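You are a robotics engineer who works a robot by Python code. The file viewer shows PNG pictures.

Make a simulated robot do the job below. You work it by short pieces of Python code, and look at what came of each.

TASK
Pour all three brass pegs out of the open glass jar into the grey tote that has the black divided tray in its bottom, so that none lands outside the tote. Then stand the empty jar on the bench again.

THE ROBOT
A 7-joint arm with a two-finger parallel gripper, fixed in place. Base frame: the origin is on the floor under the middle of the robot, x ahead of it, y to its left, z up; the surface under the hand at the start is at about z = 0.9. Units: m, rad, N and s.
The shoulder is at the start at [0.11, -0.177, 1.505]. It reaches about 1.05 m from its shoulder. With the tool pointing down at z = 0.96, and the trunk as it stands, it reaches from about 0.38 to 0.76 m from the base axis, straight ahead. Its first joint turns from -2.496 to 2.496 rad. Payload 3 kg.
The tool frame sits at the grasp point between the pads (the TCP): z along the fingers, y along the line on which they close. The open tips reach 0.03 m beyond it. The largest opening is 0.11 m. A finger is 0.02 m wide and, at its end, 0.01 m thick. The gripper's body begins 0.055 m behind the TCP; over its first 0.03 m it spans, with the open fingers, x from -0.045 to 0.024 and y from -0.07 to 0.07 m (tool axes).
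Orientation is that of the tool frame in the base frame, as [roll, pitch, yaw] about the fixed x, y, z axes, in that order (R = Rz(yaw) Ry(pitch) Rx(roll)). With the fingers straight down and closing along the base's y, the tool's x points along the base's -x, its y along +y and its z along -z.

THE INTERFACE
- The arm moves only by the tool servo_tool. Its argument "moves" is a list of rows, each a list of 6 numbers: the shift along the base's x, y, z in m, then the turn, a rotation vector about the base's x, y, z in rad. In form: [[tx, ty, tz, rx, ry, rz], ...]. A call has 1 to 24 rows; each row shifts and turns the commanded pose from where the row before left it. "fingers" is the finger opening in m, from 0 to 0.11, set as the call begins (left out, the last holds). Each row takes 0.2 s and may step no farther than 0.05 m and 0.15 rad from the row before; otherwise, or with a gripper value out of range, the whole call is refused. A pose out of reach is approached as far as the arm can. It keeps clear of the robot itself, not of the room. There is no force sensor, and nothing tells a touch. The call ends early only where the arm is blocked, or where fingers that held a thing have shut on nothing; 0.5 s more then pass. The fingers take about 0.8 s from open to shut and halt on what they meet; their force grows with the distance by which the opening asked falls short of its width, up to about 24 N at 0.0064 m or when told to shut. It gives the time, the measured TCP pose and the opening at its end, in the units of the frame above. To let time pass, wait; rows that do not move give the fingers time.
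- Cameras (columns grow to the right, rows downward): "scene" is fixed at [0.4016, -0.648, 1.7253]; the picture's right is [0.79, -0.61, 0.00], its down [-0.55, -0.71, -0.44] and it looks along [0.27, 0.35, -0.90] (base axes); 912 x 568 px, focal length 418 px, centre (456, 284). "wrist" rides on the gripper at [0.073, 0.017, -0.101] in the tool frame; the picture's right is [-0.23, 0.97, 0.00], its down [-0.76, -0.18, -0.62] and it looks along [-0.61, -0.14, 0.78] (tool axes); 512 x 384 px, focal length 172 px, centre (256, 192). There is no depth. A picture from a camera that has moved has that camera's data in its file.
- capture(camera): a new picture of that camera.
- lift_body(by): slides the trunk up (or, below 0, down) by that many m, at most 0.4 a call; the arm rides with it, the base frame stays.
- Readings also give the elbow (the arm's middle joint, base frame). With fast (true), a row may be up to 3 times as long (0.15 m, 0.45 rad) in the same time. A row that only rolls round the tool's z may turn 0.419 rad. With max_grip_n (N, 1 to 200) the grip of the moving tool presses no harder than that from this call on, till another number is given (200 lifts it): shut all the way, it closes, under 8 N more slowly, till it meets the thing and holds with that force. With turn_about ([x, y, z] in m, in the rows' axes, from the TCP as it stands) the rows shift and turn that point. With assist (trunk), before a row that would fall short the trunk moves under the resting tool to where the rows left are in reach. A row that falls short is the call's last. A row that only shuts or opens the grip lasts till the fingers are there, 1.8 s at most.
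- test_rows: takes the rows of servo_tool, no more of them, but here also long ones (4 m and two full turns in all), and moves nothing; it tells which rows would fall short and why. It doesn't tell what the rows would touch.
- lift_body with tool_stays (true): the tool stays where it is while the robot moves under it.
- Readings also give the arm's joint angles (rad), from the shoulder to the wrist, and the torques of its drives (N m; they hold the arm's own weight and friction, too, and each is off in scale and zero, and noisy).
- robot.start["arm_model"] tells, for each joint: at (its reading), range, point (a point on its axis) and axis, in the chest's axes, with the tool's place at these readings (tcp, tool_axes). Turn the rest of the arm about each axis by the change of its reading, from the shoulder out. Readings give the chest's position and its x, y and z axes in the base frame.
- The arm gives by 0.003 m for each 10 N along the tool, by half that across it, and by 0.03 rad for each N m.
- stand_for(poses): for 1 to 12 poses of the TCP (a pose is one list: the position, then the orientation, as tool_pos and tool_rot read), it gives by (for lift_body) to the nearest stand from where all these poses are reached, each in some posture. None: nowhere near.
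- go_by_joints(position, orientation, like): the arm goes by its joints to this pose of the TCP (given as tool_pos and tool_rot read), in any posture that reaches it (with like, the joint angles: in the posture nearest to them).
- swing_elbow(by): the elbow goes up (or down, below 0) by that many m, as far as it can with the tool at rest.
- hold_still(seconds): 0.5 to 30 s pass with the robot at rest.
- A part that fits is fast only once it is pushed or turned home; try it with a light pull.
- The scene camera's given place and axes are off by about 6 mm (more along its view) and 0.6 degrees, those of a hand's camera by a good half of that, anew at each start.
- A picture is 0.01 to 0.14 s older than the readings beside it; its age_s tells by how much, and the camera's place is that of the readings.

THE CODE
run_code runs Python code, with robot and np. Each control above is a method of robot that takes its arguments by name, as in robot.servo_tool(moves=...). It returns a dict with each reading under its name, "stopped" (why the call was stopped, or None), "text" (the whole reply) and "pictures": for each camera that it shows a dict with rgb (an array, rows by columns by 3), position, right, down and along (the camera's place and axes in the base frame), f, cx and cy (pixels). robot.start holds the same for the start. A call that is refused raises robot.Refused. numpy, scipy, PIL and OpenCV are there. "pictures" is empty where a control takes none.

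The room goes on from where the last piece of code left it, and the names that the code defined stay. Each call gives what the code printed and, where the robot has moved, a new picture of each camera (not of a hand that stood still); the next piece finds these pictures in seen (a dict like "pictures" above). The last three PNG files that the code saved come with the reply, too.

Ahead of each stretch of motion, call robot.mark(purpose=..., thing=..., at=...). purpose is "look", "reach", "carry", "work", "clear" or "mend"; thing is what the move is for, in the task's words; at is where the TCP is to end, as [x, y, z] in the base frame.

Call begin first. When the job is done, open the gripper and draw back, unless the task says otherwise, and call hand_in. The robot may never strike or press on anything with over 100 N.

Request:
begin()

```text
The code runs in /workdir/runs/start0.
t: 0.0
tool_pos: [0.7247, -0.2381, 1.278]
tool_rot: [3.141, 0.001, -3.14]
finger_gap: 0.1101
joint angles: [0.897, 0.653, -0.494, 0.077, 0.367, -0.689, 0.237]
joint torques: [-0.35, 9.55, 4.12, 3.96, 0.17, -0.02, 0.11]
elbow: [0.5117, -0.2889, 1.4784]
trunk travel left (down, up): [-0.812, 0.078]
chest position: [0.0033, -0.003, 1.4193]
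chest axes: [[1.0, 0.0, -0.0022], [0.0, 1.0, 0.002], [0.0022, -0.002, 1.0]]
at 0 s; pictures: scene, wrist
```

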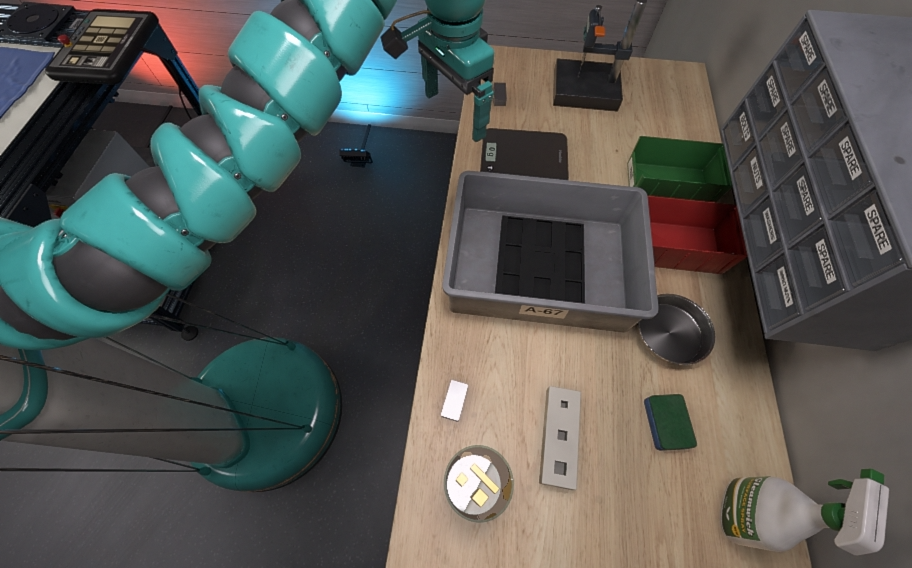

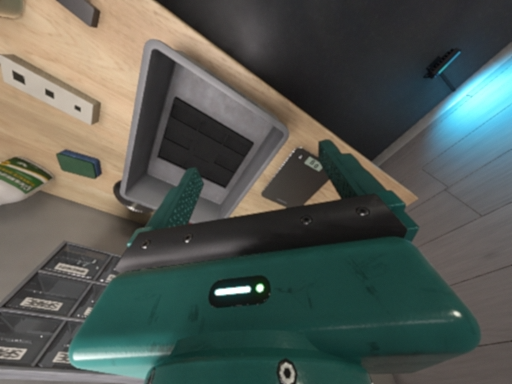

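```python
from PIL import Image
import json
S=robot.start
print(S.keys())
print(S['text'])
print(S['arm_model'])
P=S['pictures']
for k,p in P.items():
    print(k,{a:b for a,b in p.items() if a!='rgb'})
def crop(p,box,s,name):
    im=Image.fromarray(p['rgb']).crop(box); im=im.resize((im.width*s,im.height*s),Image.BICUBIC); im.save(name)
crop(P['scene'],(420,420,540,540),8,'a.png')
crop(P['scene'],(420,150,740,380),4,'b.png')
crop(P['wrist'],(0,0,340,250),4,'c.png')
```

```text
dict_keys(['stopped', 'text', 't', 'tool_pos', 'tool_rot', 'finger_gap', 'joint angles', 'joint torques', 'elbow', 'trunk travel left (down, up)', 'chest position', 'chest axes', 'pictures', 'arm_model'])
t: 0.0
tool_pos: [0.7247, -0.2381, 1.278]
tool_rot: [3.141, 0.001, -3.14]
finger_gap: 0.1101
joint angles: [0.897, 0.653, -0.494, 0.077, 0.367, -0.689, 0.237]
joint torques: [-0.35, 9.55, 4.12, 3.96, 0.17, -0.02, 0.11]
elbow: [0.5117, -0.2889, 1.4784]
trunk travel left (down, up): [-0.812, 0.078]
chest position: [0.0033, -0.003, 1.4193]
chest axes: [[1.0, 0.0, -0.0022], [0.0, 1.0, 0.002], [0.0022, -0.002, 1.0]]
{'at': [0.89658, 0.65275, -0.4941, 0.07714, 0.36722, -0.68906, 0.23789], 'range': [[-2.46091, 2.46091], [-0.41888, 0.64577], [-0.62832, 0.62832], [-0.29671, 0.64577], [-2.86234, 2.86234], [-0.68068, 0.68068], [-3.00197, 3.00197]], 'point': [[0.1067, -0.1742, 0.0857], [0.171, -0.2545, -0.0679], [0.2659, -0.3238, -0.0212], [0.5089, -0.283, 0.0605], [0.5644, -0.2695, 0.0919], [0.7175, -0.2324, 0.058], [0.7178, -0.2325, -0.002]], 'axis': [[0.0022, -0.002, -1.0], [-2.3436, -1.8728, -0.0014], [0.4756, -0.5938, -1.8497], [0.2084, -3.7875, 1.2694], [0.852, 0.2079, 0.4805], [0.7069, -2.9155, 0.0082], [0.0056, -0.0015, -1.0]], 'slides': [False, False, False, False, False, False, False], 'tcp': [0.7186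, -0.2327, -0.137], 'tool_axes': [[-1.0, 0.0, -0.0056], [0.0, 1.0, -0.0015], [0.0056, -0.0015, -1.0]]}
scene {'position': array([ 0.4016, -0.648 ,  1.7253]), 'right': array([ 0.7904, -0.6125,  0.    ]), 'down': array([-0.5491, -0.7086, -0.4431]), 'along': array([ 0.2714,  0.3502, -0.8965]), 'f': 418.2, 'cx': 456.0, 'cy': 284.0, 'age_s': 0.052}
wrist {'position': array([ 0.6511, -0.2207,  1.3808]), 'right': array([0.2284, 0.9735, 0.0015]), 'down': array([ 0.7601, -0.1793,  0.6246]), 'along': array([ 0.6083, -0.1416, -0.781 ]), 'f': 171.6, 'cx': 256.0, 'cy': 192.0, 'age_s': 0.023}
at 0 s; pictures: a.png, b.png, c.png
```

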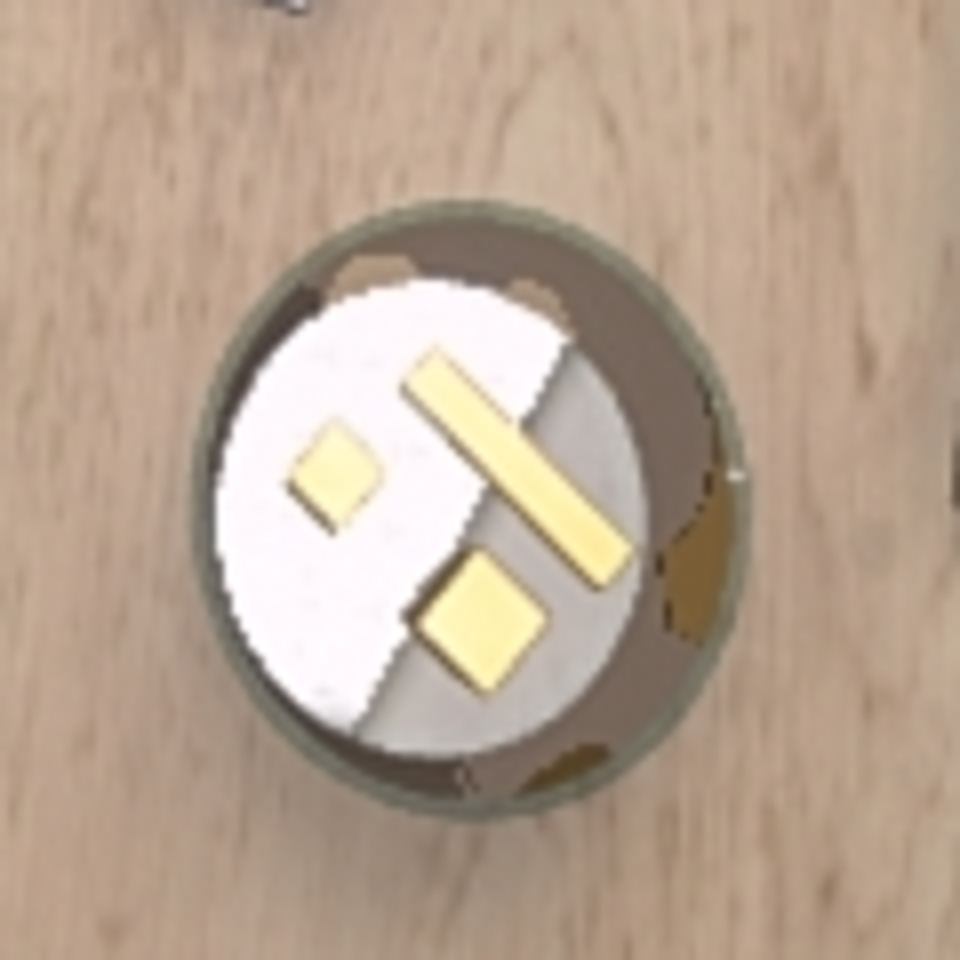

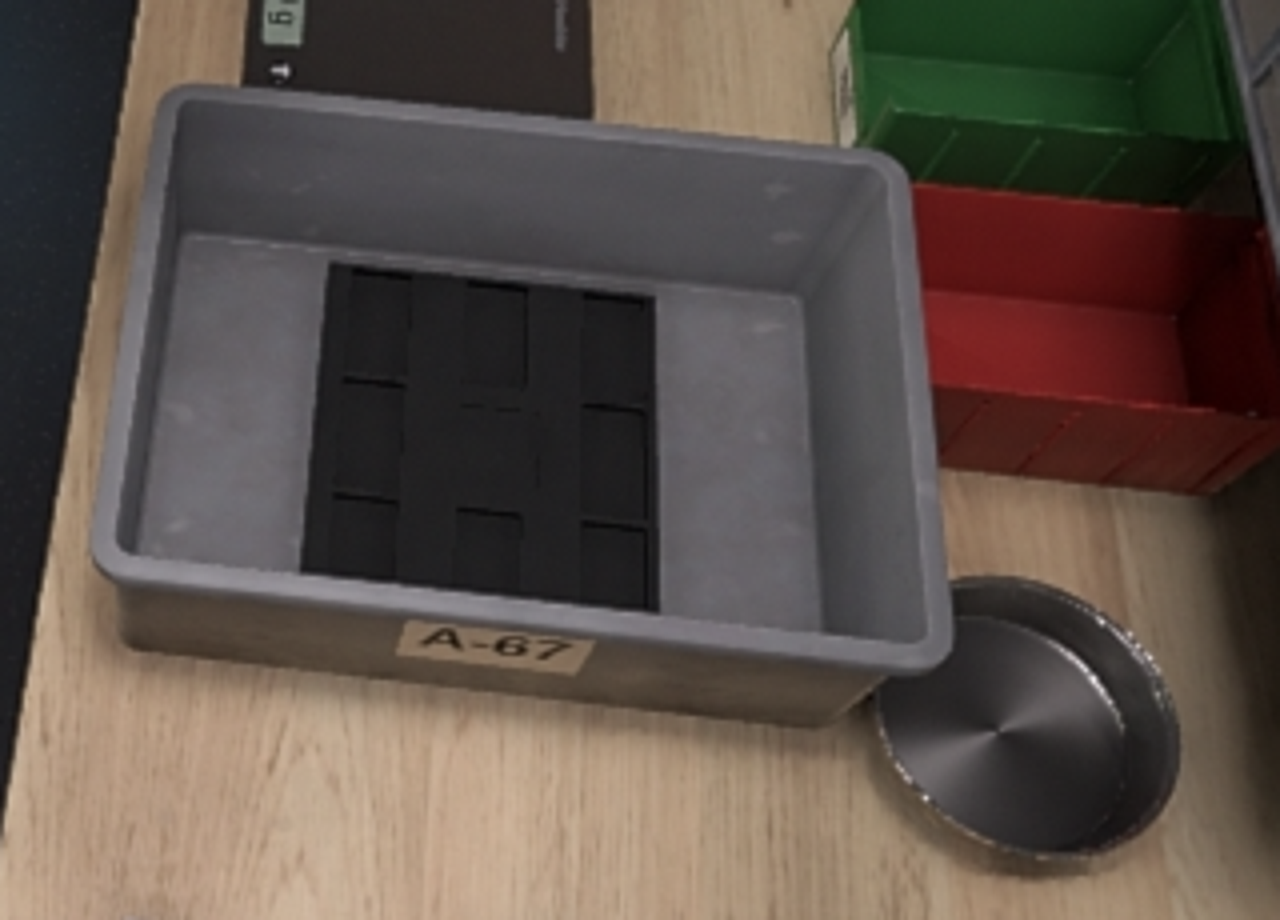

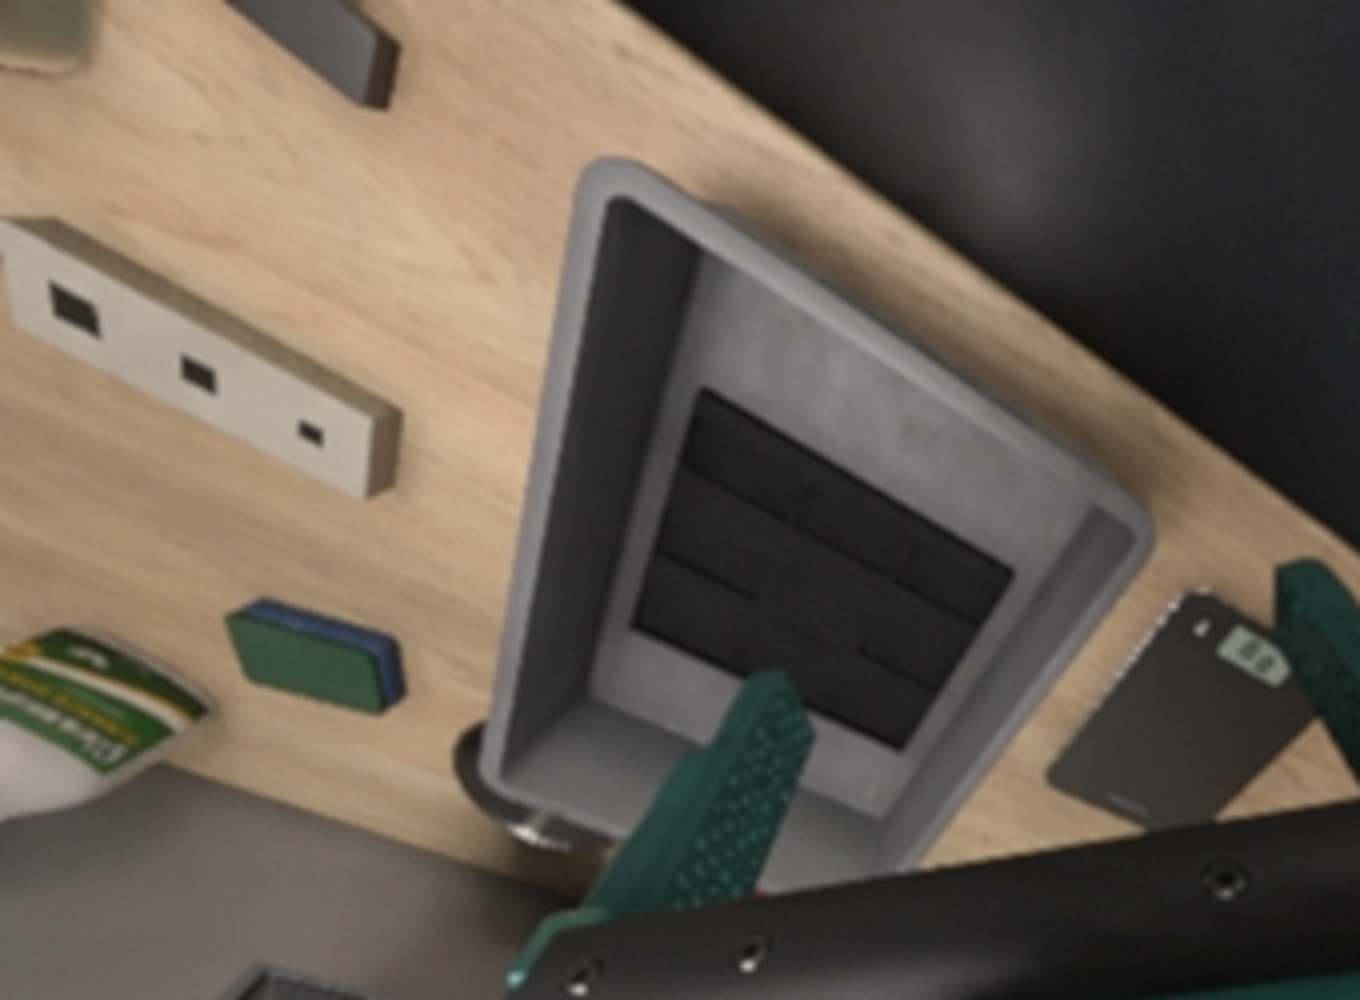

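```python
def ray(p,u,v):
    d=p['along']+p['right']*(u-p['cx'])/p['f']+p['down']*(v-p['cy'])/p['f']
    return np.array(p['position']),d/np.linalg.norm(d)
def onz(p,u,v,z):
    o,d=ray(p,u,v); return o+d*(z-o[2])/d[2]
def tri(*obs):
    A=np.zeros((3,3));b=np.zeros(3);rs=[]
    for p,u,v in obs:
        o,d=ray(p,u,v);M=np.eye(3)-np.outer(d,d);A+=M;b+=M@o;rs.append((o,M))
    x=np.linalg.solve(A,b)
    return x.round(4),[round(float(np.linalg.norm(M@(x-o))),4) for o,M in rs]
def proj(p,X):
    d=np.array(X)-p['position']; z=d@p['along']
    return np.stack([p['cx']+p['f']*(d@p['right'])/z,p['cy']+p['f']*(d@p['down'])/z],-1)
sc,wr=P['scene'],P['wrist']
np.set_printoptions(precision=4,suppress=True)
print('hole big',tri((sc,560,468),(wr,75/4,310/4)))
print('hole mid',tri((sc,562,435.5),(wr,198/4,374/4)))
print('hole small',tri((sc,564,404),(wr,311/4,433/4)))
print('tote rim near-left inner',tri((sc,420+120/4,150+550/4),(wr,615/4,198/4)))
print('tote rim far-left inner',tri((sc,420+180/4,150+100/4),(wr,1135/4,530/4)))
print('tote rim near-right inner',tri((sc,420+925/4,150+640/4),(wr,500/4,780/4)))
print('tray far-left',tri((sc,420+331/4,150+263/4),(wr,1015/4,573/4)))
print('tray far-right',tri((sc,420+655/4,150+297/4),(wr,902/4,750/4)))
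print('scale disp',tri((sc,490.5,153),(wr,1253/4,655/4)))
print('white thing',tri((sc,467,385),(wr,362/4,103/4)),tri((sc,451,380),(wr,380/4,32/4)))
for z in (0.9,0.905,0.91):
    print(z,'jar bottom',onz(sc,420+432/8,420+518/8,z), np.linalg.norm(onz(sc,420+215/8,420+518/8,z)-onz(sc,420+650/8,420+518/8,z)))
for z in (0.95,0.98,1.0,1.02,1.05):
    print(z,'jar rim',onz(sc,420+472/8,420+510/8,z), np.linalg.norm(onz(sc,420+192/8,420+510/8,z)-onz(sc,420+752/8,420+510/8,z)))
for uv in [(386,567),(420,360),(465,95),(700,62),(770,360),(808,560)]:
    print(uv,onz(sc,*uv,0.9))
crop(sc,(380,340,700,568),4,'a.png')
crop(wr,(0,0,110,70),10,'b.png')
crop(sc,(340,0,560,160),5,'c.png')
```

```text
hole big (array([ 0.5686, -0.7317,  0.9313]), [0.0024, 0.0024])
hole mid (array([ 0.6086, -0.6951,  0.9321]), [0.0023, 0.0023])
hole small (array([ 0.6493, -0.6573,  0.934 ]), [0.002, 0.002])
tote rim near-left inner (array([ 0.604 , -0.3752,  1.0255]), [0.0041, 0.0041])
tote rim far-left inner (array([ 0.7781, -0.1943,  1.046 ]), [0.0011, 0.0011])
tote rim near-right inner (array([ 0.8599, -0.6326,  1.024 ]), [0.0016, 0.0016])
tray far-left (array([ 0.8309, -0.2685,  0.9381]), [0.0001, 0.0001])
tray far-right (array([ 0.963 , -0.3962,  0.9305]), [0.0022, 0.0022])
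scale disp (array([ 0.9186, -0.1186,  0.9568]), [0.0009, 0.0009])
white thing (array([ 0.5327, -0.5191,  0.9215]), [0.0036, 0.0036]) (array([ 0.5144, -0.4925,  0.9202]), [0.0036, 0.0036])
0.9 jar bottom [ 0.4327 -0.6601  0.9   ] 0.09673683705415773
0.905 jar bottom [ 0.4325 -0.6601  0.905 ] 0.09615076630985775
0.91 jar bottom [ 0.4323 -0.66    0.91  ] 0.09556469556555772
0.95 jar rim [ 0.4384 -0.6634  0.95  ] 0.11710181881991774
0.98 jar rim [ 0.437  -0.6628  0.98  ] 0.11257059920867374
1.0 jar rim [ 0.436  -0.6624  1.    ] 0.109549786134511
1.02 jar rim [ 0.4351 -0.662   1.02  ] 0.10652897306034827
1.05 jar rim [ 0.4337 -0.6614  1.05  ] 0.10199775344910415
(386, 567) [ 0.2412 -0.6665  0.9   ]
(420, 360) [ 0.4891 -0.4164  0.9   ]
(465, 95) [1.0376 0.1311 0.9   ]
(700, 62) [ 1.6796 -0.1875  0.9   ]
(770, 360) [ 1.0479 -0.8494  0.9   ]
(808, 560) [ 0.8002 -1.0874  0.9   ]
at 0 s; pictures: a.png, b.png, c.png
```

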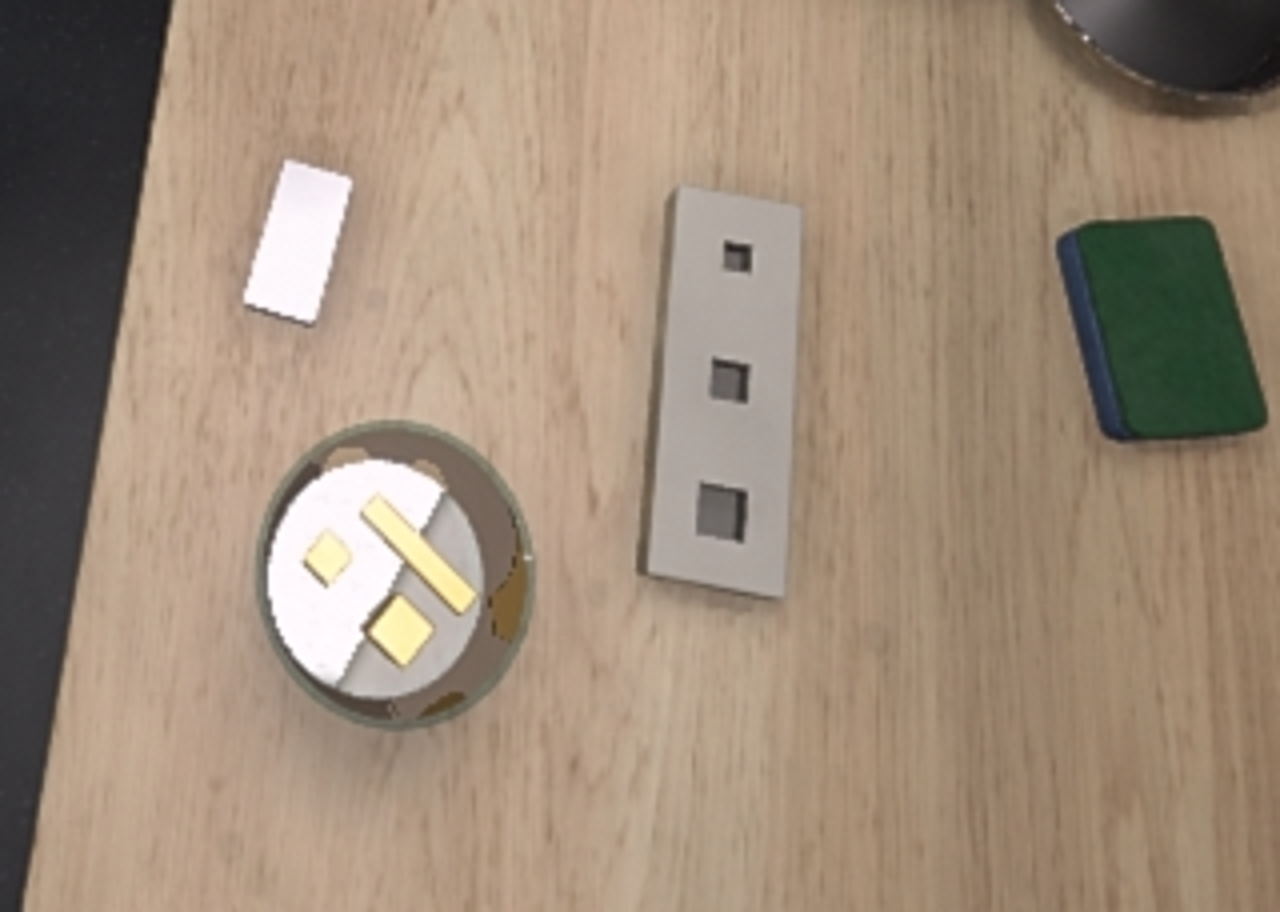

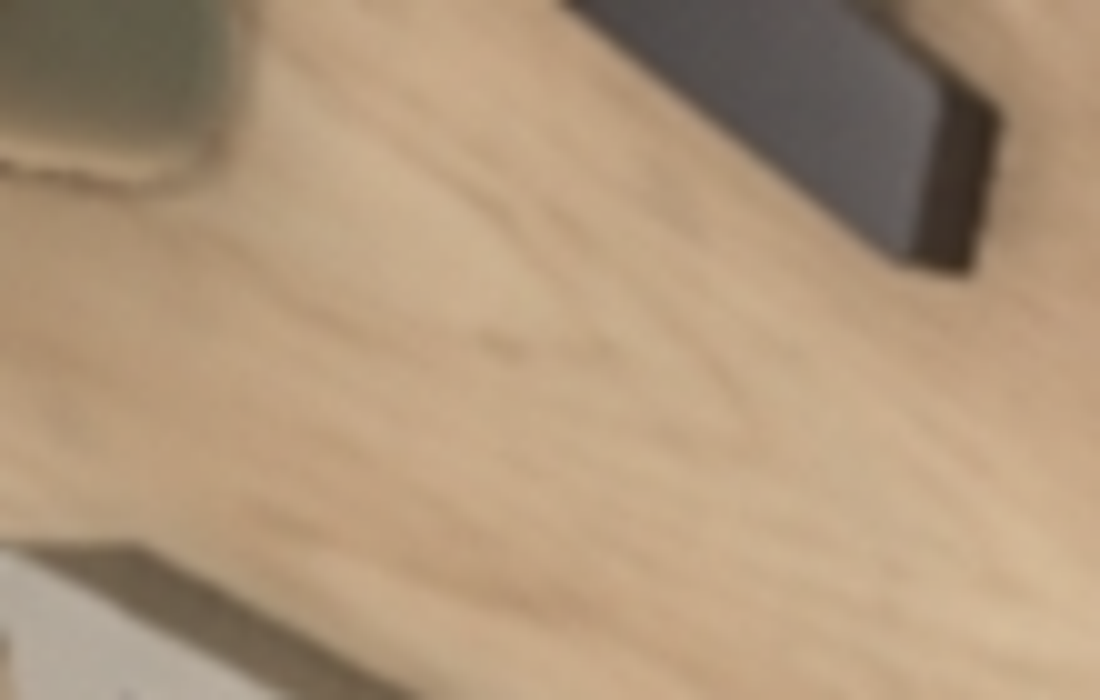

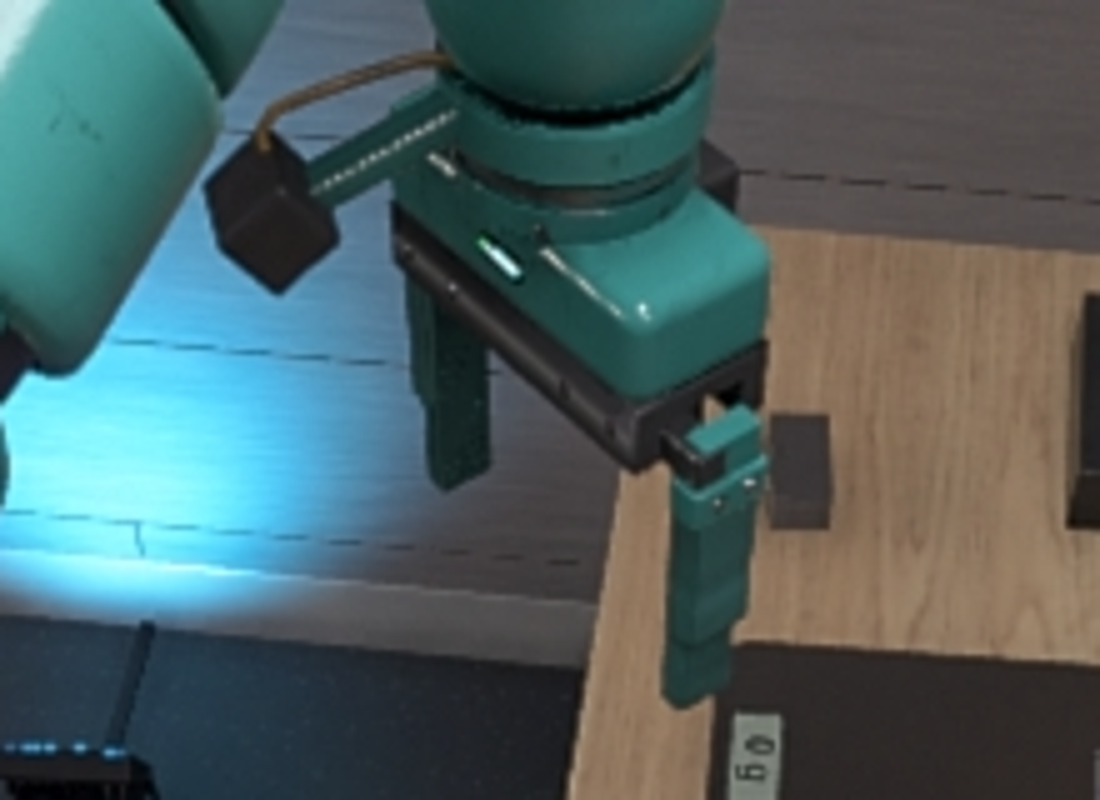

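```python
from scipy.spatial.transform import Rotation as Ro, Slerp
from scipy.optimize import least_squares
from scipy.ndimage import map_coordinates
import cv2
def ortho(p,c,half,z,n=900):
    xs=np.linspace(-half,half,n); X,Y=np.meshgrid(c[0]+xs,c[1]-xs)
    uv=proj(p,np.stack([X,Y,np.full_like(X,z)],-1)).astype(np.float32)-0.5
    return cv2.remap(p['rgb'],uv[...,0],uv[...,1],cv2.INTER_CUBIC)
Image.fromarray(ortho(sc,(0.434,-0.661),0.06,1.05,960)).save('a.png')
U=np.array([1,-1,0])/2**.5; V=np.array([1,1,0])/2**.5; Z=np.array([0,0,1.])
def B(u,v,z): return u*U+v*V+z*Z
am=S['arm_model']; q0=np.array(am['at']); AX=np.array(am['axis']); PT=np.array(am['point']); RG=np.array(am['range'])
ch=np.array(S['chest position'])
def fk(q,dz=0):
    R=np.eye(3);t=np.zeros(3);pts=[]
    for i in range(7):
        pts.append(R@PT[i]+t)
        Ri=Ro.from_rotvec(AX[i]*(q[i]-q0[i])).as_matrix()
        t=t+R@(PT[i]-Ri@PT[i]);R=R@Ri
    o=ch+[0,0,dz]
    return R@np.array(am['tcp'])+t+o,R@np.array(am['tool_axes']).T,np.array(pts)+o
def side(az,pitch,roll=0):
    az,pitch,roll=np.radians([az,pitch,roll])
    z=np.array([np.cos(az)*np.cos(pitch),np.sin(az)*np.cos(pitch),-np.sin(pitch)])
    y=np.cross(z,Z);y/=np.linalg.norm(y);x=np.cross(y,z)
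    return np.stack([x,y,z],1)@Ro.from_rotvec([0,0,roll]).as_matrix()
def ik(p,R,qi,dz=0,w=0.01):
    sc_=np.linalg.norm(AX,axis=1)
    def f(q):
        a,b,_=fk(q,dz); return np.r_[(a-p)*10,Ro.from_matrix(b@R.T).as_rotvec()*2,w*(q-qi)*sc_]
    r=least_squares(f,np.clip(qi,RG[:,0]+1e-3,RG[:,1]-1e-3),bounds=(RG[:,0],RG[:,1]))
    return r.x,np.linalg.norm(r.fun[:6])
def pose(p,R): return list(map(float,p))+list(map(float,Ro.from_matrix(R).as_euler('xyz')))
J=np.array([0.434,-0.661,0.98])
rng=np.random.default_rng(0)
for az in (-15,-30,-45,-60,-75):
    R=side(az,8)
    print(az,robot.stand_for(poses=[pose(J,R),pose(J-0.12*R[:,2],R)])['text'])
    for dz in (0,-0.2):
        sols=[]
        for k in range(6):
            qi=rng.uniform(RG[:,0],RG[:,1]); qi[:4]=q0[:4]
            q,e=ik(J,R,qi,dz,0.002)
            if e<0.01: print('   ',dz,q.round(2),fk(q,dz)[2][3].round(2))
```

```text
-15 by: 0.0
    0 [ 2.27  0.2  -0.36 -0.12  1.37 -0.29  0.33] [ 0.07 -0.54  1.1 ]
    0 [ 1.74  0.07 -0.39  0.22 -2.36  0.32 -1.81] [ 0.29 -0.41  1.06]
    0 [ 2.06  0.28 -0.54 -0.15 -1.13  0.21 -3.  ] [ 0.19 -0.57  1.21]
    0 [ 1.32  0.11 -0.15  0.28 -1.96  0.31 -1.58] [ 0.28 -0.4   1.01]
    0 [ 2.06  0.28 -0.54 -0.15 -1.13  0.21 -3.  ] [ 0.19 -0.57  1.21]
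    -0.2 [ 1.55  0.17 -0.4   0.37 -2.63  0.44 -1.07] [ 0.33 -0.45  0.9 ]
    -0.2 [ 1.67  0.14 -0.51  0.34 -2.78  0.43 -1.21] [ 0.34 -0.43  0.93]
    -0.2 [ 1.88  0.57 -0.63 -0.27 -0.45  0.33 -2.8 ] [ 0.28 -0.55  1.21]
-30 by: 0.0
    0 [ 1.12  0.08 -0.07  0.32 -1.92  0.19 -1.42] [ 0.27 -0.35  0.99]
    0 [ 1.16  0.08  0.25  0.34  1.78 -0.25  1.83] [ 0.11 -0.42  1.02]
    0 [ 1.11  0.37  0.   -0.22 -0.62  0.41 -3.  ] [ 0.34 -0.57  1.21]
    0 [ 1.06  0.08  0.3   0.3   2.03 -0.25  1.62] [ 0.11 -0.42  1.03]
    -0.2 [ 1.82  0.58 -0.62 -0.3  -0.09  0.33 -2.94] [ 0.3  -0.54  1.22]
    -0.2 [ 1.75  0.03 -0.63  0.59  0.14 -0.68  1.83] [ 0.36 -0.38  0.95]
    -0.2 [ 1.3   0.19  0.24  0.62  1.05 -0.45 -2.97] [ 0.11 -0.51  0.87]
    -0.2 [ 1.75  0.03 -0.63  0.59  0.14 -0.68  1.83] [ 0.36 -0.38  0.95]
-45 by: 0.0
    0 [ 2.2   0.2  -0.57 -0.12 -0.43  0.19  2.57] [ 0.17 -0.54  1.18]
    0 [ 0.79  0.03  0.32  0.24  2.79 -0.15  0.95] [ 0.14 -0.38  1.03]
    0 [ 1.84  0.31 -0.44 -0.18 -0.22  0.3   2.77] [ 0.24 -0.58  1.21]
    0 [ 1.16  0.06 -0.17  0.33 -2.14  0.1  -1.36] [ 0.3  -0.31  1.  ]
    0 [ 1.9  -0.06 -0.36  0.43  0.74 -0.4   1.53] [ 0.28 -0.31  1.04]
    0 [ 0.93  0.06 -0.01  0.33 -2.    0.05 -1.19] [ 0.26 -0.31  0.98]
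    -0.2 [ 1.58  0.04 -0.63  0.63  0.   -0.6   1.88] [ 0.39 -0.34  0.95]
    -0.2 [ 1.19  0.15 -0.16  0.43 -2.86  0.28 -0.51] [ 0.32 -0.4   0.83]
-60 by: 0.0
    0 [ 1.86 -0.09 -0.39  0.41  0.82 -0.28  1.4 ] [ 0.3  -0.29  1.05]
    0 [ 0.8   0.37  0.15 -0.22 -0.03  0.39 -3.  ] [ 0.39 -0.53  1.21]
    0 [ 1.42  0.35 -0.24 -0.22  0.09  0.4   2.89] [ 0.32 -0.57  1.21]
    0 [ 2.09 -0.15 -0.44  0.36  0.86 -0.31  1.01] [ 0.31 -0.29  1.08]
    0 [ 1.    0.04 -0.09  0.29 -2.58 -0.06 -0.72] [ 0.27 -0.29  0.98]
-75 by: 0.0
    0 [ 1.56  0.32 -0.34 -0.18  0.37  0.41  2.66] [ 0.31 -0.56  1.19]
    0 [ 1.3   0.01 -0.34  0.25 -2.86 -0.16 -0.93] [ 0.34 -0.27  1.03]
    0 [ 1.55 -0.04 -0.39  0.21  2.86 -0.18 -0.58] [ 0.32 -0.27  1.04]
    -0.2 [ 1.73  0.57 -0.63 -0.3   0.96  0.35  2.88] [ 0.34 -0.51  1.21]
    -0.2 [ 1.18  0.12 -0.57  0.65 -0.57 -0.39  2.25] [ 0.44 -0.28  0.95]
    -0.2 [ 1.73  0.57 -0.63 -0.3   0.96  0.35  2.88] [ 0.34 -0.51  1.21]
    -0.2 [ 1.33  0.07 -0.39  0.4   2.48  0.13 -0.13] [ 0.37 -0.32  0.86]
at 0 s; pictures: scene, wrist, a.png
```

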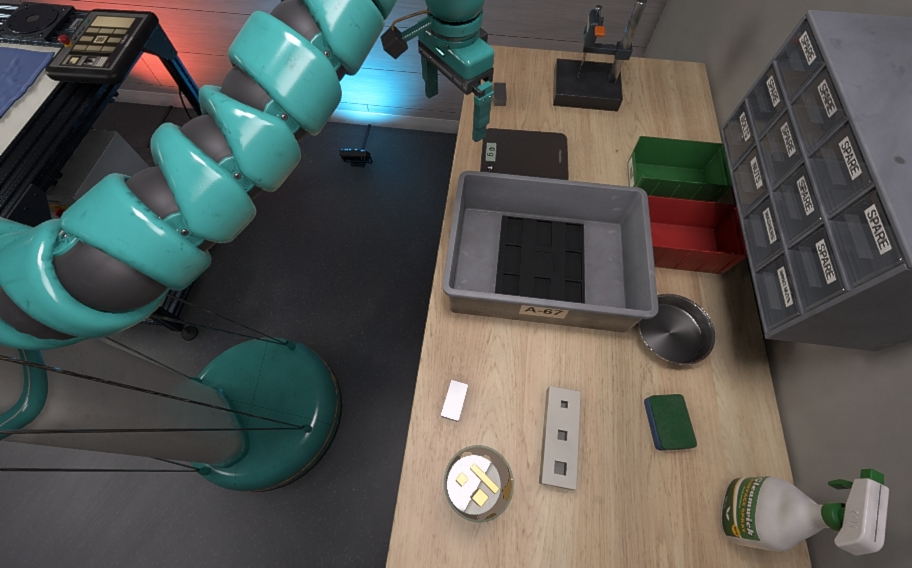

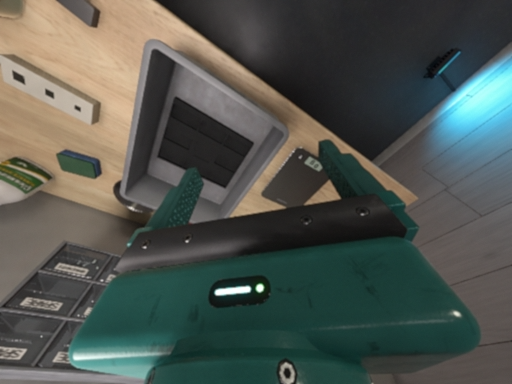

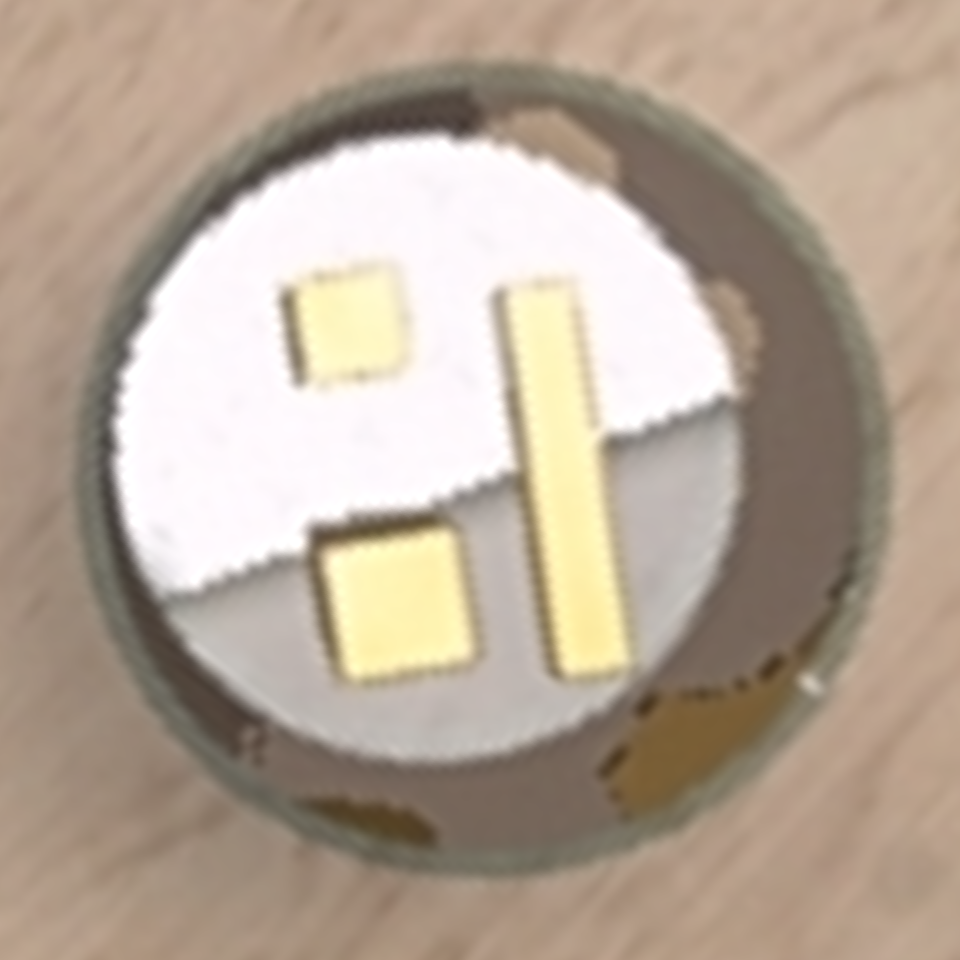

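```python
def uvz(p): p=np.array(p); return np.stack([p@U,p@V,p@Z],-1)
J=np.array([0.4345,-0.660,0.98])
for az in (-40,-45,-55):
  Rg=side(az,10)
  pre=J-0.15*Rg[:,2]+[0,0,0.02]
  for qi in ([1.84,0.31,-0.44,-0.18,-0.22,0.3,2.77],[2.1,0.2,-0.55,-0.12,-0.3,0.2,2.6],[1.16,0.06,-0.17,0.33,-2.14,0.1,-1.36],[1.7,0.0,-0.36,0.35,0.74,-0.3,1.53]):
    q,e=ik(pre,Rg,np.array(qi),0,0.005)
    print('az',az,'pre',uvz(pre),q.round(2),round(e,4),'elbow',uvz(fk(q)[2][3]).round(2))
    print('   joint path',[tuple(uvz(fk(q0+(q-q0)*s)[0]).round(2).tolist()) for s in np.linspace(0,1,7)])
    way=[(pre,Rg),(J,Rg),(J+[0,0,0.14],Rg),(B(0.87,0.17,1.14),side(-45,12)),(B(0.87,0.2,1.11),side(-45,15,-90)),(B(0.87,0.25,1.09),side(-45,15,-135))]
    for (a,Ra),(b,Rb) in zip(way,way[1:]):
        sl=Slerp([0,1],Ro.from_matrix([Ra,Rb])); em=0
        for s in np.linspace(0,1,9)[1:]:
            q,e=ik(a+(b-a)*s,sl(s).as_matrix(),q,0,0.02); em=max(em,e)
        print('     ',q.round(2),round(em,3),'elbow',uvz(fk(q)[2][3]).round(2))
```

```text
az -40 pre [ 0.6268 -0.1723  1.026 ] [ 2.46  0.24 -0.63 -0.3  -0.36  0.32  2.4 ] 0.0081 elbow [ 0.45 -0.33  1.22]
   joint path [(0.68, 0.34, 1.28), (0.78, 0.23, 1.16), (0.82, 0.09, 1.05), (0.79, -0.03, 0.98), (0.74, -0.1, 0.94), (0.68, -0.14, 0.96), (0.63, -0.17, 1.03)]
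      [ 2.1   0.26 -0.55 -0.15 -0.4   0.21  2.7 ] 0.0 elbow [ 0.53 -0.26  1.2 ]
      [ 1.9   0.49 -0.63 -0.26  0.09  0.3   3.  ] 0.029 elbow [ 0.59 -0.2   1.36]
      [ 1.09  0.49 -0.42 -0.17  0.85  0.25  2.5 ] 0.0 elbow [0.65 0.05 1.35]
      [ 0.72  0.5  -0.19 -0.2   0.69  0.24  1.11] 0.0 elbow [0.66 0.11 1.35]
      [ 0.5   0.48 -0.07 -0.17  0.72  0.22  0.27] 0.0 elbow [0.65 0.15 1.33]
az -40 pre [ 0.6268 -0.1723  1.026 ] [ 2.46  0.24 -0.63 -0.3  -0.36  0.32  2.4 ] 0.0081 elbow [ 0.45 -0.33  1.22]
   joint path [(0.68, 0.34, 1.28), (0.78, 0.23, 1.16), (0.82, 0.09, 1.05), (0.79, -0.03, 0.98), (0.74, -0.1, 0.94), (0.68, -0.14, 0.96), (0.63, -0.17, 1.03)]
      [ 2.1   0.26 -0.55 -0.15 -0.4   0.21  2.7 ] 0.0 elbow [ 0.53 -0.26  1.2 ]
      [ 1.9   0.49 -0.63 -0.26  0.09  0.3   3.  ] 0.029 elbow [ 0.59 -0.2   1.36]
      [ 1.09  0.49 -0.42 -0.17  0.85  0.25  2.5 ] 0.0 elbow [0.65 0.05 1.35]
      [ 0.72  0.5  -0.19 -0.2   0.69  0.24  1.11] 0.0 elbow [0.66 0.11 1.35]
      [ 0.5   0.48 -0.07 -0.17  0.72  0.22  0.27] 0.0 elbow [0.65 0.15 1.33]
az -40 pre [ 0.6268 -0.1723  1.026 ] [ 1.23 -0.03 -0.07  0.46 -2.26  0.22 -1.03] 0.0 elbow [ 0.32 -0.03  0.97]
   joint path [(0.68, 0.34, 1.28), (0.89, 0.29, 1.25), (1.03, 0.1, 1.21), (1.02, -0.11, 1.16), (0.9, -0.24, 1.14), (0.76, -0.23, 1.1), (0.63, -0.17, 1.03)]
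      [ 1.14  0.07 -0.13  0.33 -2.14  0.13 -1.3 ] 0.0 elbow [ 0.43 -0.03  0.99]
      [ 1.18  0.11 -0.14  0.4  -2.66  0.25 -0.71] 0.0 elbow [ 0.48 -0.05  1.01]
      [-0.52  0.18  0.59 -0.03 -2.86 -0.08  0.7 ] 0.04 elbow [0.47 0.13 1.18]
      [-0.52  0.27  0.53 -0.11 -2.82 -0.15 -1.13] 0.001 elbow [0.47 0.19 1.2 ]
      [-0.41  0.35  0.39 -0.17 -2.61 -0.23 -2.3 ] 0.0 elbow [0.49 0.25 1.23]
az -40 pre [ 0.6268 -0.1723  1.026 ] [ 2.04 -0.12 -0.19  0.59  1.04 -0.57  1.95] 0.0 elbow [ 0.33 -0.01  1.  ]
   joint path [(0.68, 0.34, 1.28), (0.77, 0.3, 1.25), (0.84, 0.19, 1.21), (0.87, 0.05, 1.15), (0.83, -0.08, 1.09), (0.73, -0.16, 1.04), (0.63, -0.17, 1.03)]
      [ 1.77 -0.02 -0.28  0.45  0.76 -0.42  1.8 ] 0.0 elbow [ 0.41 -0.05  1.01]
      [ 1.63  0.02 -0.44  0.6   0.35 -0.58  2.1 ] 0.0 elbow [ 0.48 -0.01  1.07]
      [ 0.87  0.17 -0.55  0.45 -0.82 -0.28  2.8 ] 0.001 elbow [0.47 0.19 1.16]
      [ 0.72  0.19 -0.45  0.42 -0.91 -0.3   1.52] 0.0 elbow [0.47 0.2  1.13]
      [ 0.56  0.22 -0.37  0.36 -1.1  -0.29  1.15] 0.0 elbow [0.47 0.22 1.12]
az -45 pre [ 0.6262 -0.1595  1.026 ] [ 2.46  0.21 -0.61 -0.3  -0.3   0.34  2.28] 0.0148 elbow [ 0.45 -0.32  1.2 ]
   joint path [(0.68, 0.34, 1.28), (0.78, 0.23, 1.16), (0.81, 0.1, 1.04), (0.79, -0.01, 0.97), (0.73, -0.08, 0.93), (0.68, -0.12, 0.96), (0.63, -0.16, 1.03)]
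      [ 2.13  0.24 -0.55 -0.14 -0.31  0.21  2.58] 0.0 elbow [ 0.52 -0.26  1.19]
      [ 1.89  0.5  -0.63 -0.26  0.21  0.3   2.96] 0.0 elbow [ 0.59 -0.2   1.37]
      [ 1.1   0.49 -0.43 -0.17  0.85  0.25  2.48] 0.0 elbow [0.65 0.04 1.35]
      [ 0.73  0.5  -0.19 -0.2   0.7   0.24  1.1 ] 0.0 elbow [0.66 0.11 1.35]
      [ 0.5   0.48 -0.07 -0.17  0.73  0.22  0.27] 0.0 elbow [0.65 0.15 1.33]
az -45 pre [ 0.6262 -0.1595  1.026 ] [ 2.46  0.21 -0.61 -0.3  -0.3   0.34  2.28] 0.0148 elbow [ 0.45 -0.32  1.2 ]
   joint path [(0.68, 0.34, 1.28), (0.78, 0.23, 1.16), (0.81, 0.1, 1.04), (0.79, -0.01, 0.97), (0.73, -0.08, 0.93), (0.68, -0.12, 0.96), (0.63, -0.16, 1.03)]
      [ 2.13  0.24 -0.55 -0.14 -0.31  0.21  2.58] 0.0 elbow [ 0.52 -0.26  1.19]
      [ 1.89  0.5  -0.63 -0.26  0.21  0.3   2.96] 0.0 elbow [ 0.59 -0.2   1.37]
      [ 1.1   0.49 -0.43 -0.17  0.85  0.25  2.48] 0.0 elbow [0.65 0.04 1.35]
      [ 0.73  0.5  -0.19 -0.2   0.7   0.24  1.1 ] 0.0 elbow [0.66 0.11 1.35]
      [ 0.5   0.48 -0.07 -0.17  0.73  0.22  0.27] 0.0 elbow [0.65 0.15 1.33]
az -45 pre [ 0.6262 -0.1595  1.026 ] [ 1.22 -0.04 -0.13  0.46 -2.39  0.2  -1.03] 0.0 elbow [0.32 0.01 0.98]
   joint path [(0.68, 0.34, 1.28), (0.89, 0.29, 1.25), (1.02, 0.12, 1.2), (1.01, -0.09, 1.16), (0.9, -0.21, 1.13), (0.76, -0.22, 1.09), (0.63, -0.16, 1.03)]
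      [ 1.16  0.06 -0.17  0.32 -2.23  0.1  -1.28] 0.0 elbow [ 0.43 -0.01  1.  ]
      [ 1.25  0.1  -0.23  0.4  -2.82  0.23 -0.76] 0.0 elbow [ 0.48 -0.02  1.02]
      [-0.52  0.18  0.59 -0.03 -2.86 -0.08  0.7 ] 0.071 elbow [0.47 0.13 1.18]
      [-0.52  0.27  0.53 -0.11 -2.82 -0.15 -1.13] 0.001 elbow [0.47 0.19 1.2 ]
      [-0.41  0.35  0.39 -0.17 -2.61 -0.23 -2.3 ] 0.0 elbow [0.49 0.25 1.23]
az -45 pre [ 0.6262 -0.1595  1.026 ] [ 2.01 -0.15 -0.22  0.6   0.98 -0.54  1.9 ] 0.0 elbow [0.33 0.02 1.02]
   joint path [(0.68, 0.34, 1.28), (0.76, 0.3, 1.24), (0.84, 0.21, 1.2), (0.87, 0.07, 1.15), (0.83, -0.06, 1.08), (0.73, -0.14, 1.03), (0.63, -0.16, 1.03)]
      [ 1.77 -0.03 -0.31  0.46  0.71 -0.39  1.77] 0.0 elbow [ 0.41 -0.03  1.02]
      [ 1.61  0.01 -0.5   0.6   0.23 -0.55  1.98] 0.0 elbow [0.48 0.02 1.09]
      [ 0.91  0.16 -0.59  0.43 -0.85 -0.27  2.78] 0.001 elbow [0.47 0.19 1.17]
      [ 0.8   0.18 -0.52  0.4  -1.02 -0.27  1.54] 0.0 elbow [0.47 0.2  1.15]
      [ 0.63  0.22 -0.43  0.33 -1.23 -0.27  1.24] 0.0 elbow [0.47 0.22 1.14]
az -55 pre [ 0.6285 -0.1338  1.026 ] [ 2.37  0.16 -0.58 -0.3  -0.19  0.42  2.15] 0.0001 elbow [ 0.47 -0.28  1.17]
   joint path [(0.68, 0.34, 1.28), (0.78, 0.25, 1.15), (0.81, 0.13, 1.04), (0.79, 0.03, 0.96), (0.74, -0.04, 0.93), (0.69, -0.08, 0.96), (0.63, -0.13, 1.03)]
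      [ 2.1   0.22 -0.54 -0.13 -0.12  0.25  2.43] 0.0 elbow [ 0.52 -0.25  1.18]
      [ 1.88  0.48 -0.63 -0.26  0.43  0.32  2.83] 0.0 elbow [ 0.59 -0.19  1.36]
      [ 1.14  0.48 -0.45 -0.16  0.88  0.25  2.43] 0.0 elbow [0.65 0.04 1.35]
      [ 0.75  0.5  -0.21 -0.2   0.71  0.24  1.09] 0.0 elbow [0.66 0.11 1.35]
      [ 0.52  0.48 -0.09 -0.17  0.74  0.22  0.26] 0.0 elbow [0.65 0.15 1.33]
az -55 pre [ 0.6285 -0.1338  1.026 ] [ 2.38  0.16 -0.58 -0.3  -0.2   0.41  2.13] 0.0 elbow [ 0.46 -0.29  1.16]
   joint path [(0.68, 0.34, 1.28), (0.78, 0.24, 1.15), (0.81, 0.12, 1.04), (0.79, 0.02, 0.96), (0.74, -0.04, 0.93), (0.68, -0.08, 0.96), (0.63, -0.13, 1.03)]
      [ 2.12  0.21 -0.54 -0.13 -0.14  0.24  2.41] 0.0 elbow [ 0.52 -0.25  1.18]
      [ 1.88  0.48 -0.63 -0.26  0.43  0.32  2.83] 0.0 elbow [ 0.59 -0.19  1.36]
      [ 1.14  0.48 -0.45 -0.16  0.88  0.25  2.43] 0.0 elbow [0.65 0.04 1.35]
      [ 0.75  0.5  -0.21 -0.2   0.71  0.24  1.09] 0.0 elbow [0.66 0.11 1.35]
      [ 0.52  0.48 -0.09 -0.17  0.74  0.22  0.26] 0.0 elbow [0.65 0.15 1.33]
az -55 pre [ 0.6285 -0.1338  1.026 ] [ 1.21 -0.07 -0.27  0.45 -2.58  0.14 -1.12] 0.0 elbow [0.33 0.08 1.01]
   joint path [(0.68, 0.34, 1.28), (0.87, 0.3, 1.24), (1.0, 0.16, 1.19), (1.0, -0.03, 1.14), (0.89, -0.16, 1.1), (0.76, -0.18, 1.08), (0.63, -0.13, 1.03)]
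      [ 1.21  0.04 -0.25  0.31 -2.38  0.03 -1.29] 0.0 elbow [0.43 0.02 1.01]
      [ 1.55 -0.01 -0.63  0.34 -2.86  0.13 -1.59] 0.168 elbow [0.49 0.07 1.15]
      [ 0.94  0.17 -0.63  0.35 -1.33 -0.22 -3.  ] 0.276 elbow [0.47 0.19 1.19]
      [ 1.15  0.1  -0.63  0.08 -2.72 -0.27 -3.  ] 0.255 elbow [0.48 0.14 1.17]
      [ 0.84  0.43 -0.52 -0.27 -2.1  -0.44 -2.8 ] 0.304 elbow [0.57 0.18 1.31]
az -55 pre [ 0.6285 -0.1338  1.026 ] [ 1.9  -0.2  -0.28  0.6   0.89 -0.46  1.77] 0.0 elbow [0.33 0.08 1.05]
   joint path [(0.68, 0.34, 1.28), (0.76, 0.32, 1.24), (0.83, 0.25, 1.2), (0.87, 0.13, 1.15), (0.84, -0.0, 1.08), (0.75, -0.1, 1.03), (0.63, -0.13, 1.03)]
      [ 1.77 -0.06 -0.36  0.45  0.65 -0.33  1.68] 0.0 elbow [0.41 0.   1.04]
      [ 1.6  -0.04 -0.63  0.59  0.1  -0.47  1.75] 0.0 elbow [0.48 0.06 1.15]
      [ 0.91  0.16 -0.59  0.43 -0.85 -0.27  2.78] 0.001 elbow [0.47 0.19 1.17]
      [ 0.81  0.18 -0.53  0.39 -1.03 -0.27  1.55] 0.0 elbow [0.47 0.2  1.15]
      [ 0.64  0.22 -0.43  0.33 -1.25 -0.27  1.25] 0.0 elbow [0.47 0.22 1.14]
at 0 s; pictures: none, as the robot has not moved
```

```python
def cur(r): return np.array(r['tool_pos']),Ro.from_euler('xyz',r['tool_rot']).as_matrix()
def torows(start,poses):
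    p,R=start;rows=[]
    for a,b in poses:
        rows.append([float(x) for x in np.r_[a-p,Ro.from_matrix(b@R.T).as_rotvec()]]);p,R=a,b
    return rows
p0,R0=cur(S)
def job(az,r0,pitch=10,back=0.13,up=0.02):
    Rg=side(az,pitch); pre=J-back*Rg[:,2]+[0,0,up]
    ps=[]
    for s in np.linspace(0,1,9)[1:]:
        p=p0+(pre-p0)*s; p[2]=p0[2]+(pre[2]-p0[2])*s**1.3
        ps.append((p,side(-45+(az+45)*s,90+(pitch-90)*s,r0*(1-s))))
    ps+=[(J,Rg),(J+[0,0,0.05],Rg),(B(0.82,0.02,1.14),side(-45,pitch)),(B(0.87,0.17,1.14),side(-45,12)),(B(0.87,0.2,1.11),side(-45,15,-90)),(B(0.87,0.25,1.09),side(-45,15,-135))]
    return ps
for az in (-45,-55):
    for r0 in (-225,135):
        r=robot.test_rows(moves=torows((p0,R0),job(az,r0)))
        print(az,r0,r['text'],'\n')
print(r.keys())
```

```text
-45 -225 would fall short: row 1, 2, 3, 4, 5, 6, 7, 8, 9, 10, 11, 12, 13, 14 (row 1: joint 2, 3, 6 at its end (1 is at the shoulder); short by 0.031 m and 0.244 rad; another posture of the arm reaches the last pose; with assist the robot looks for a place from which the rows are in reach) 

-45 135 would fall short: row 1, 2, 3, 4, 5, 6, 7, 8, 9, 10, 11, 12, 13, 14 (row 1: joint 2, 3, 6 at its end (1 is at the shoulder); short by 0.03 m and 0.175 rad; another posture of the arm reaches the last pose; with assist the robot looks for a place from which the rows are in reach) 

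-55 -225 would fall short: row 1, 2, 3, 4, 5, 6, 7, 8, 9, 10, 11, 12, 13, 14 (row 1: joint 2, 3, 6 at its end (1 is at the shoulder); short by 0.029 m and 0.262 rad; another posture of the arm reaches the last pose; with assist the robot looks for a place from which the rows are in reach) 

-55 135 would fall short: row 1, 2, 3, 4, 5, 6, 7, 8, 9, 10, 11, 12, 13, 14 (row 1: joint 2, 3, 6 at its end (1 is at the shoulder); short by 0.027 m and 0.14 rad; another posture of the arm reaches the last pose; with assist the robot looks for a place from which the rows are in reach) 

dict_keys(['stopped', 'text', 'would fall short', 'pictures'])
at 0 s; pictures: scene, wrist
```

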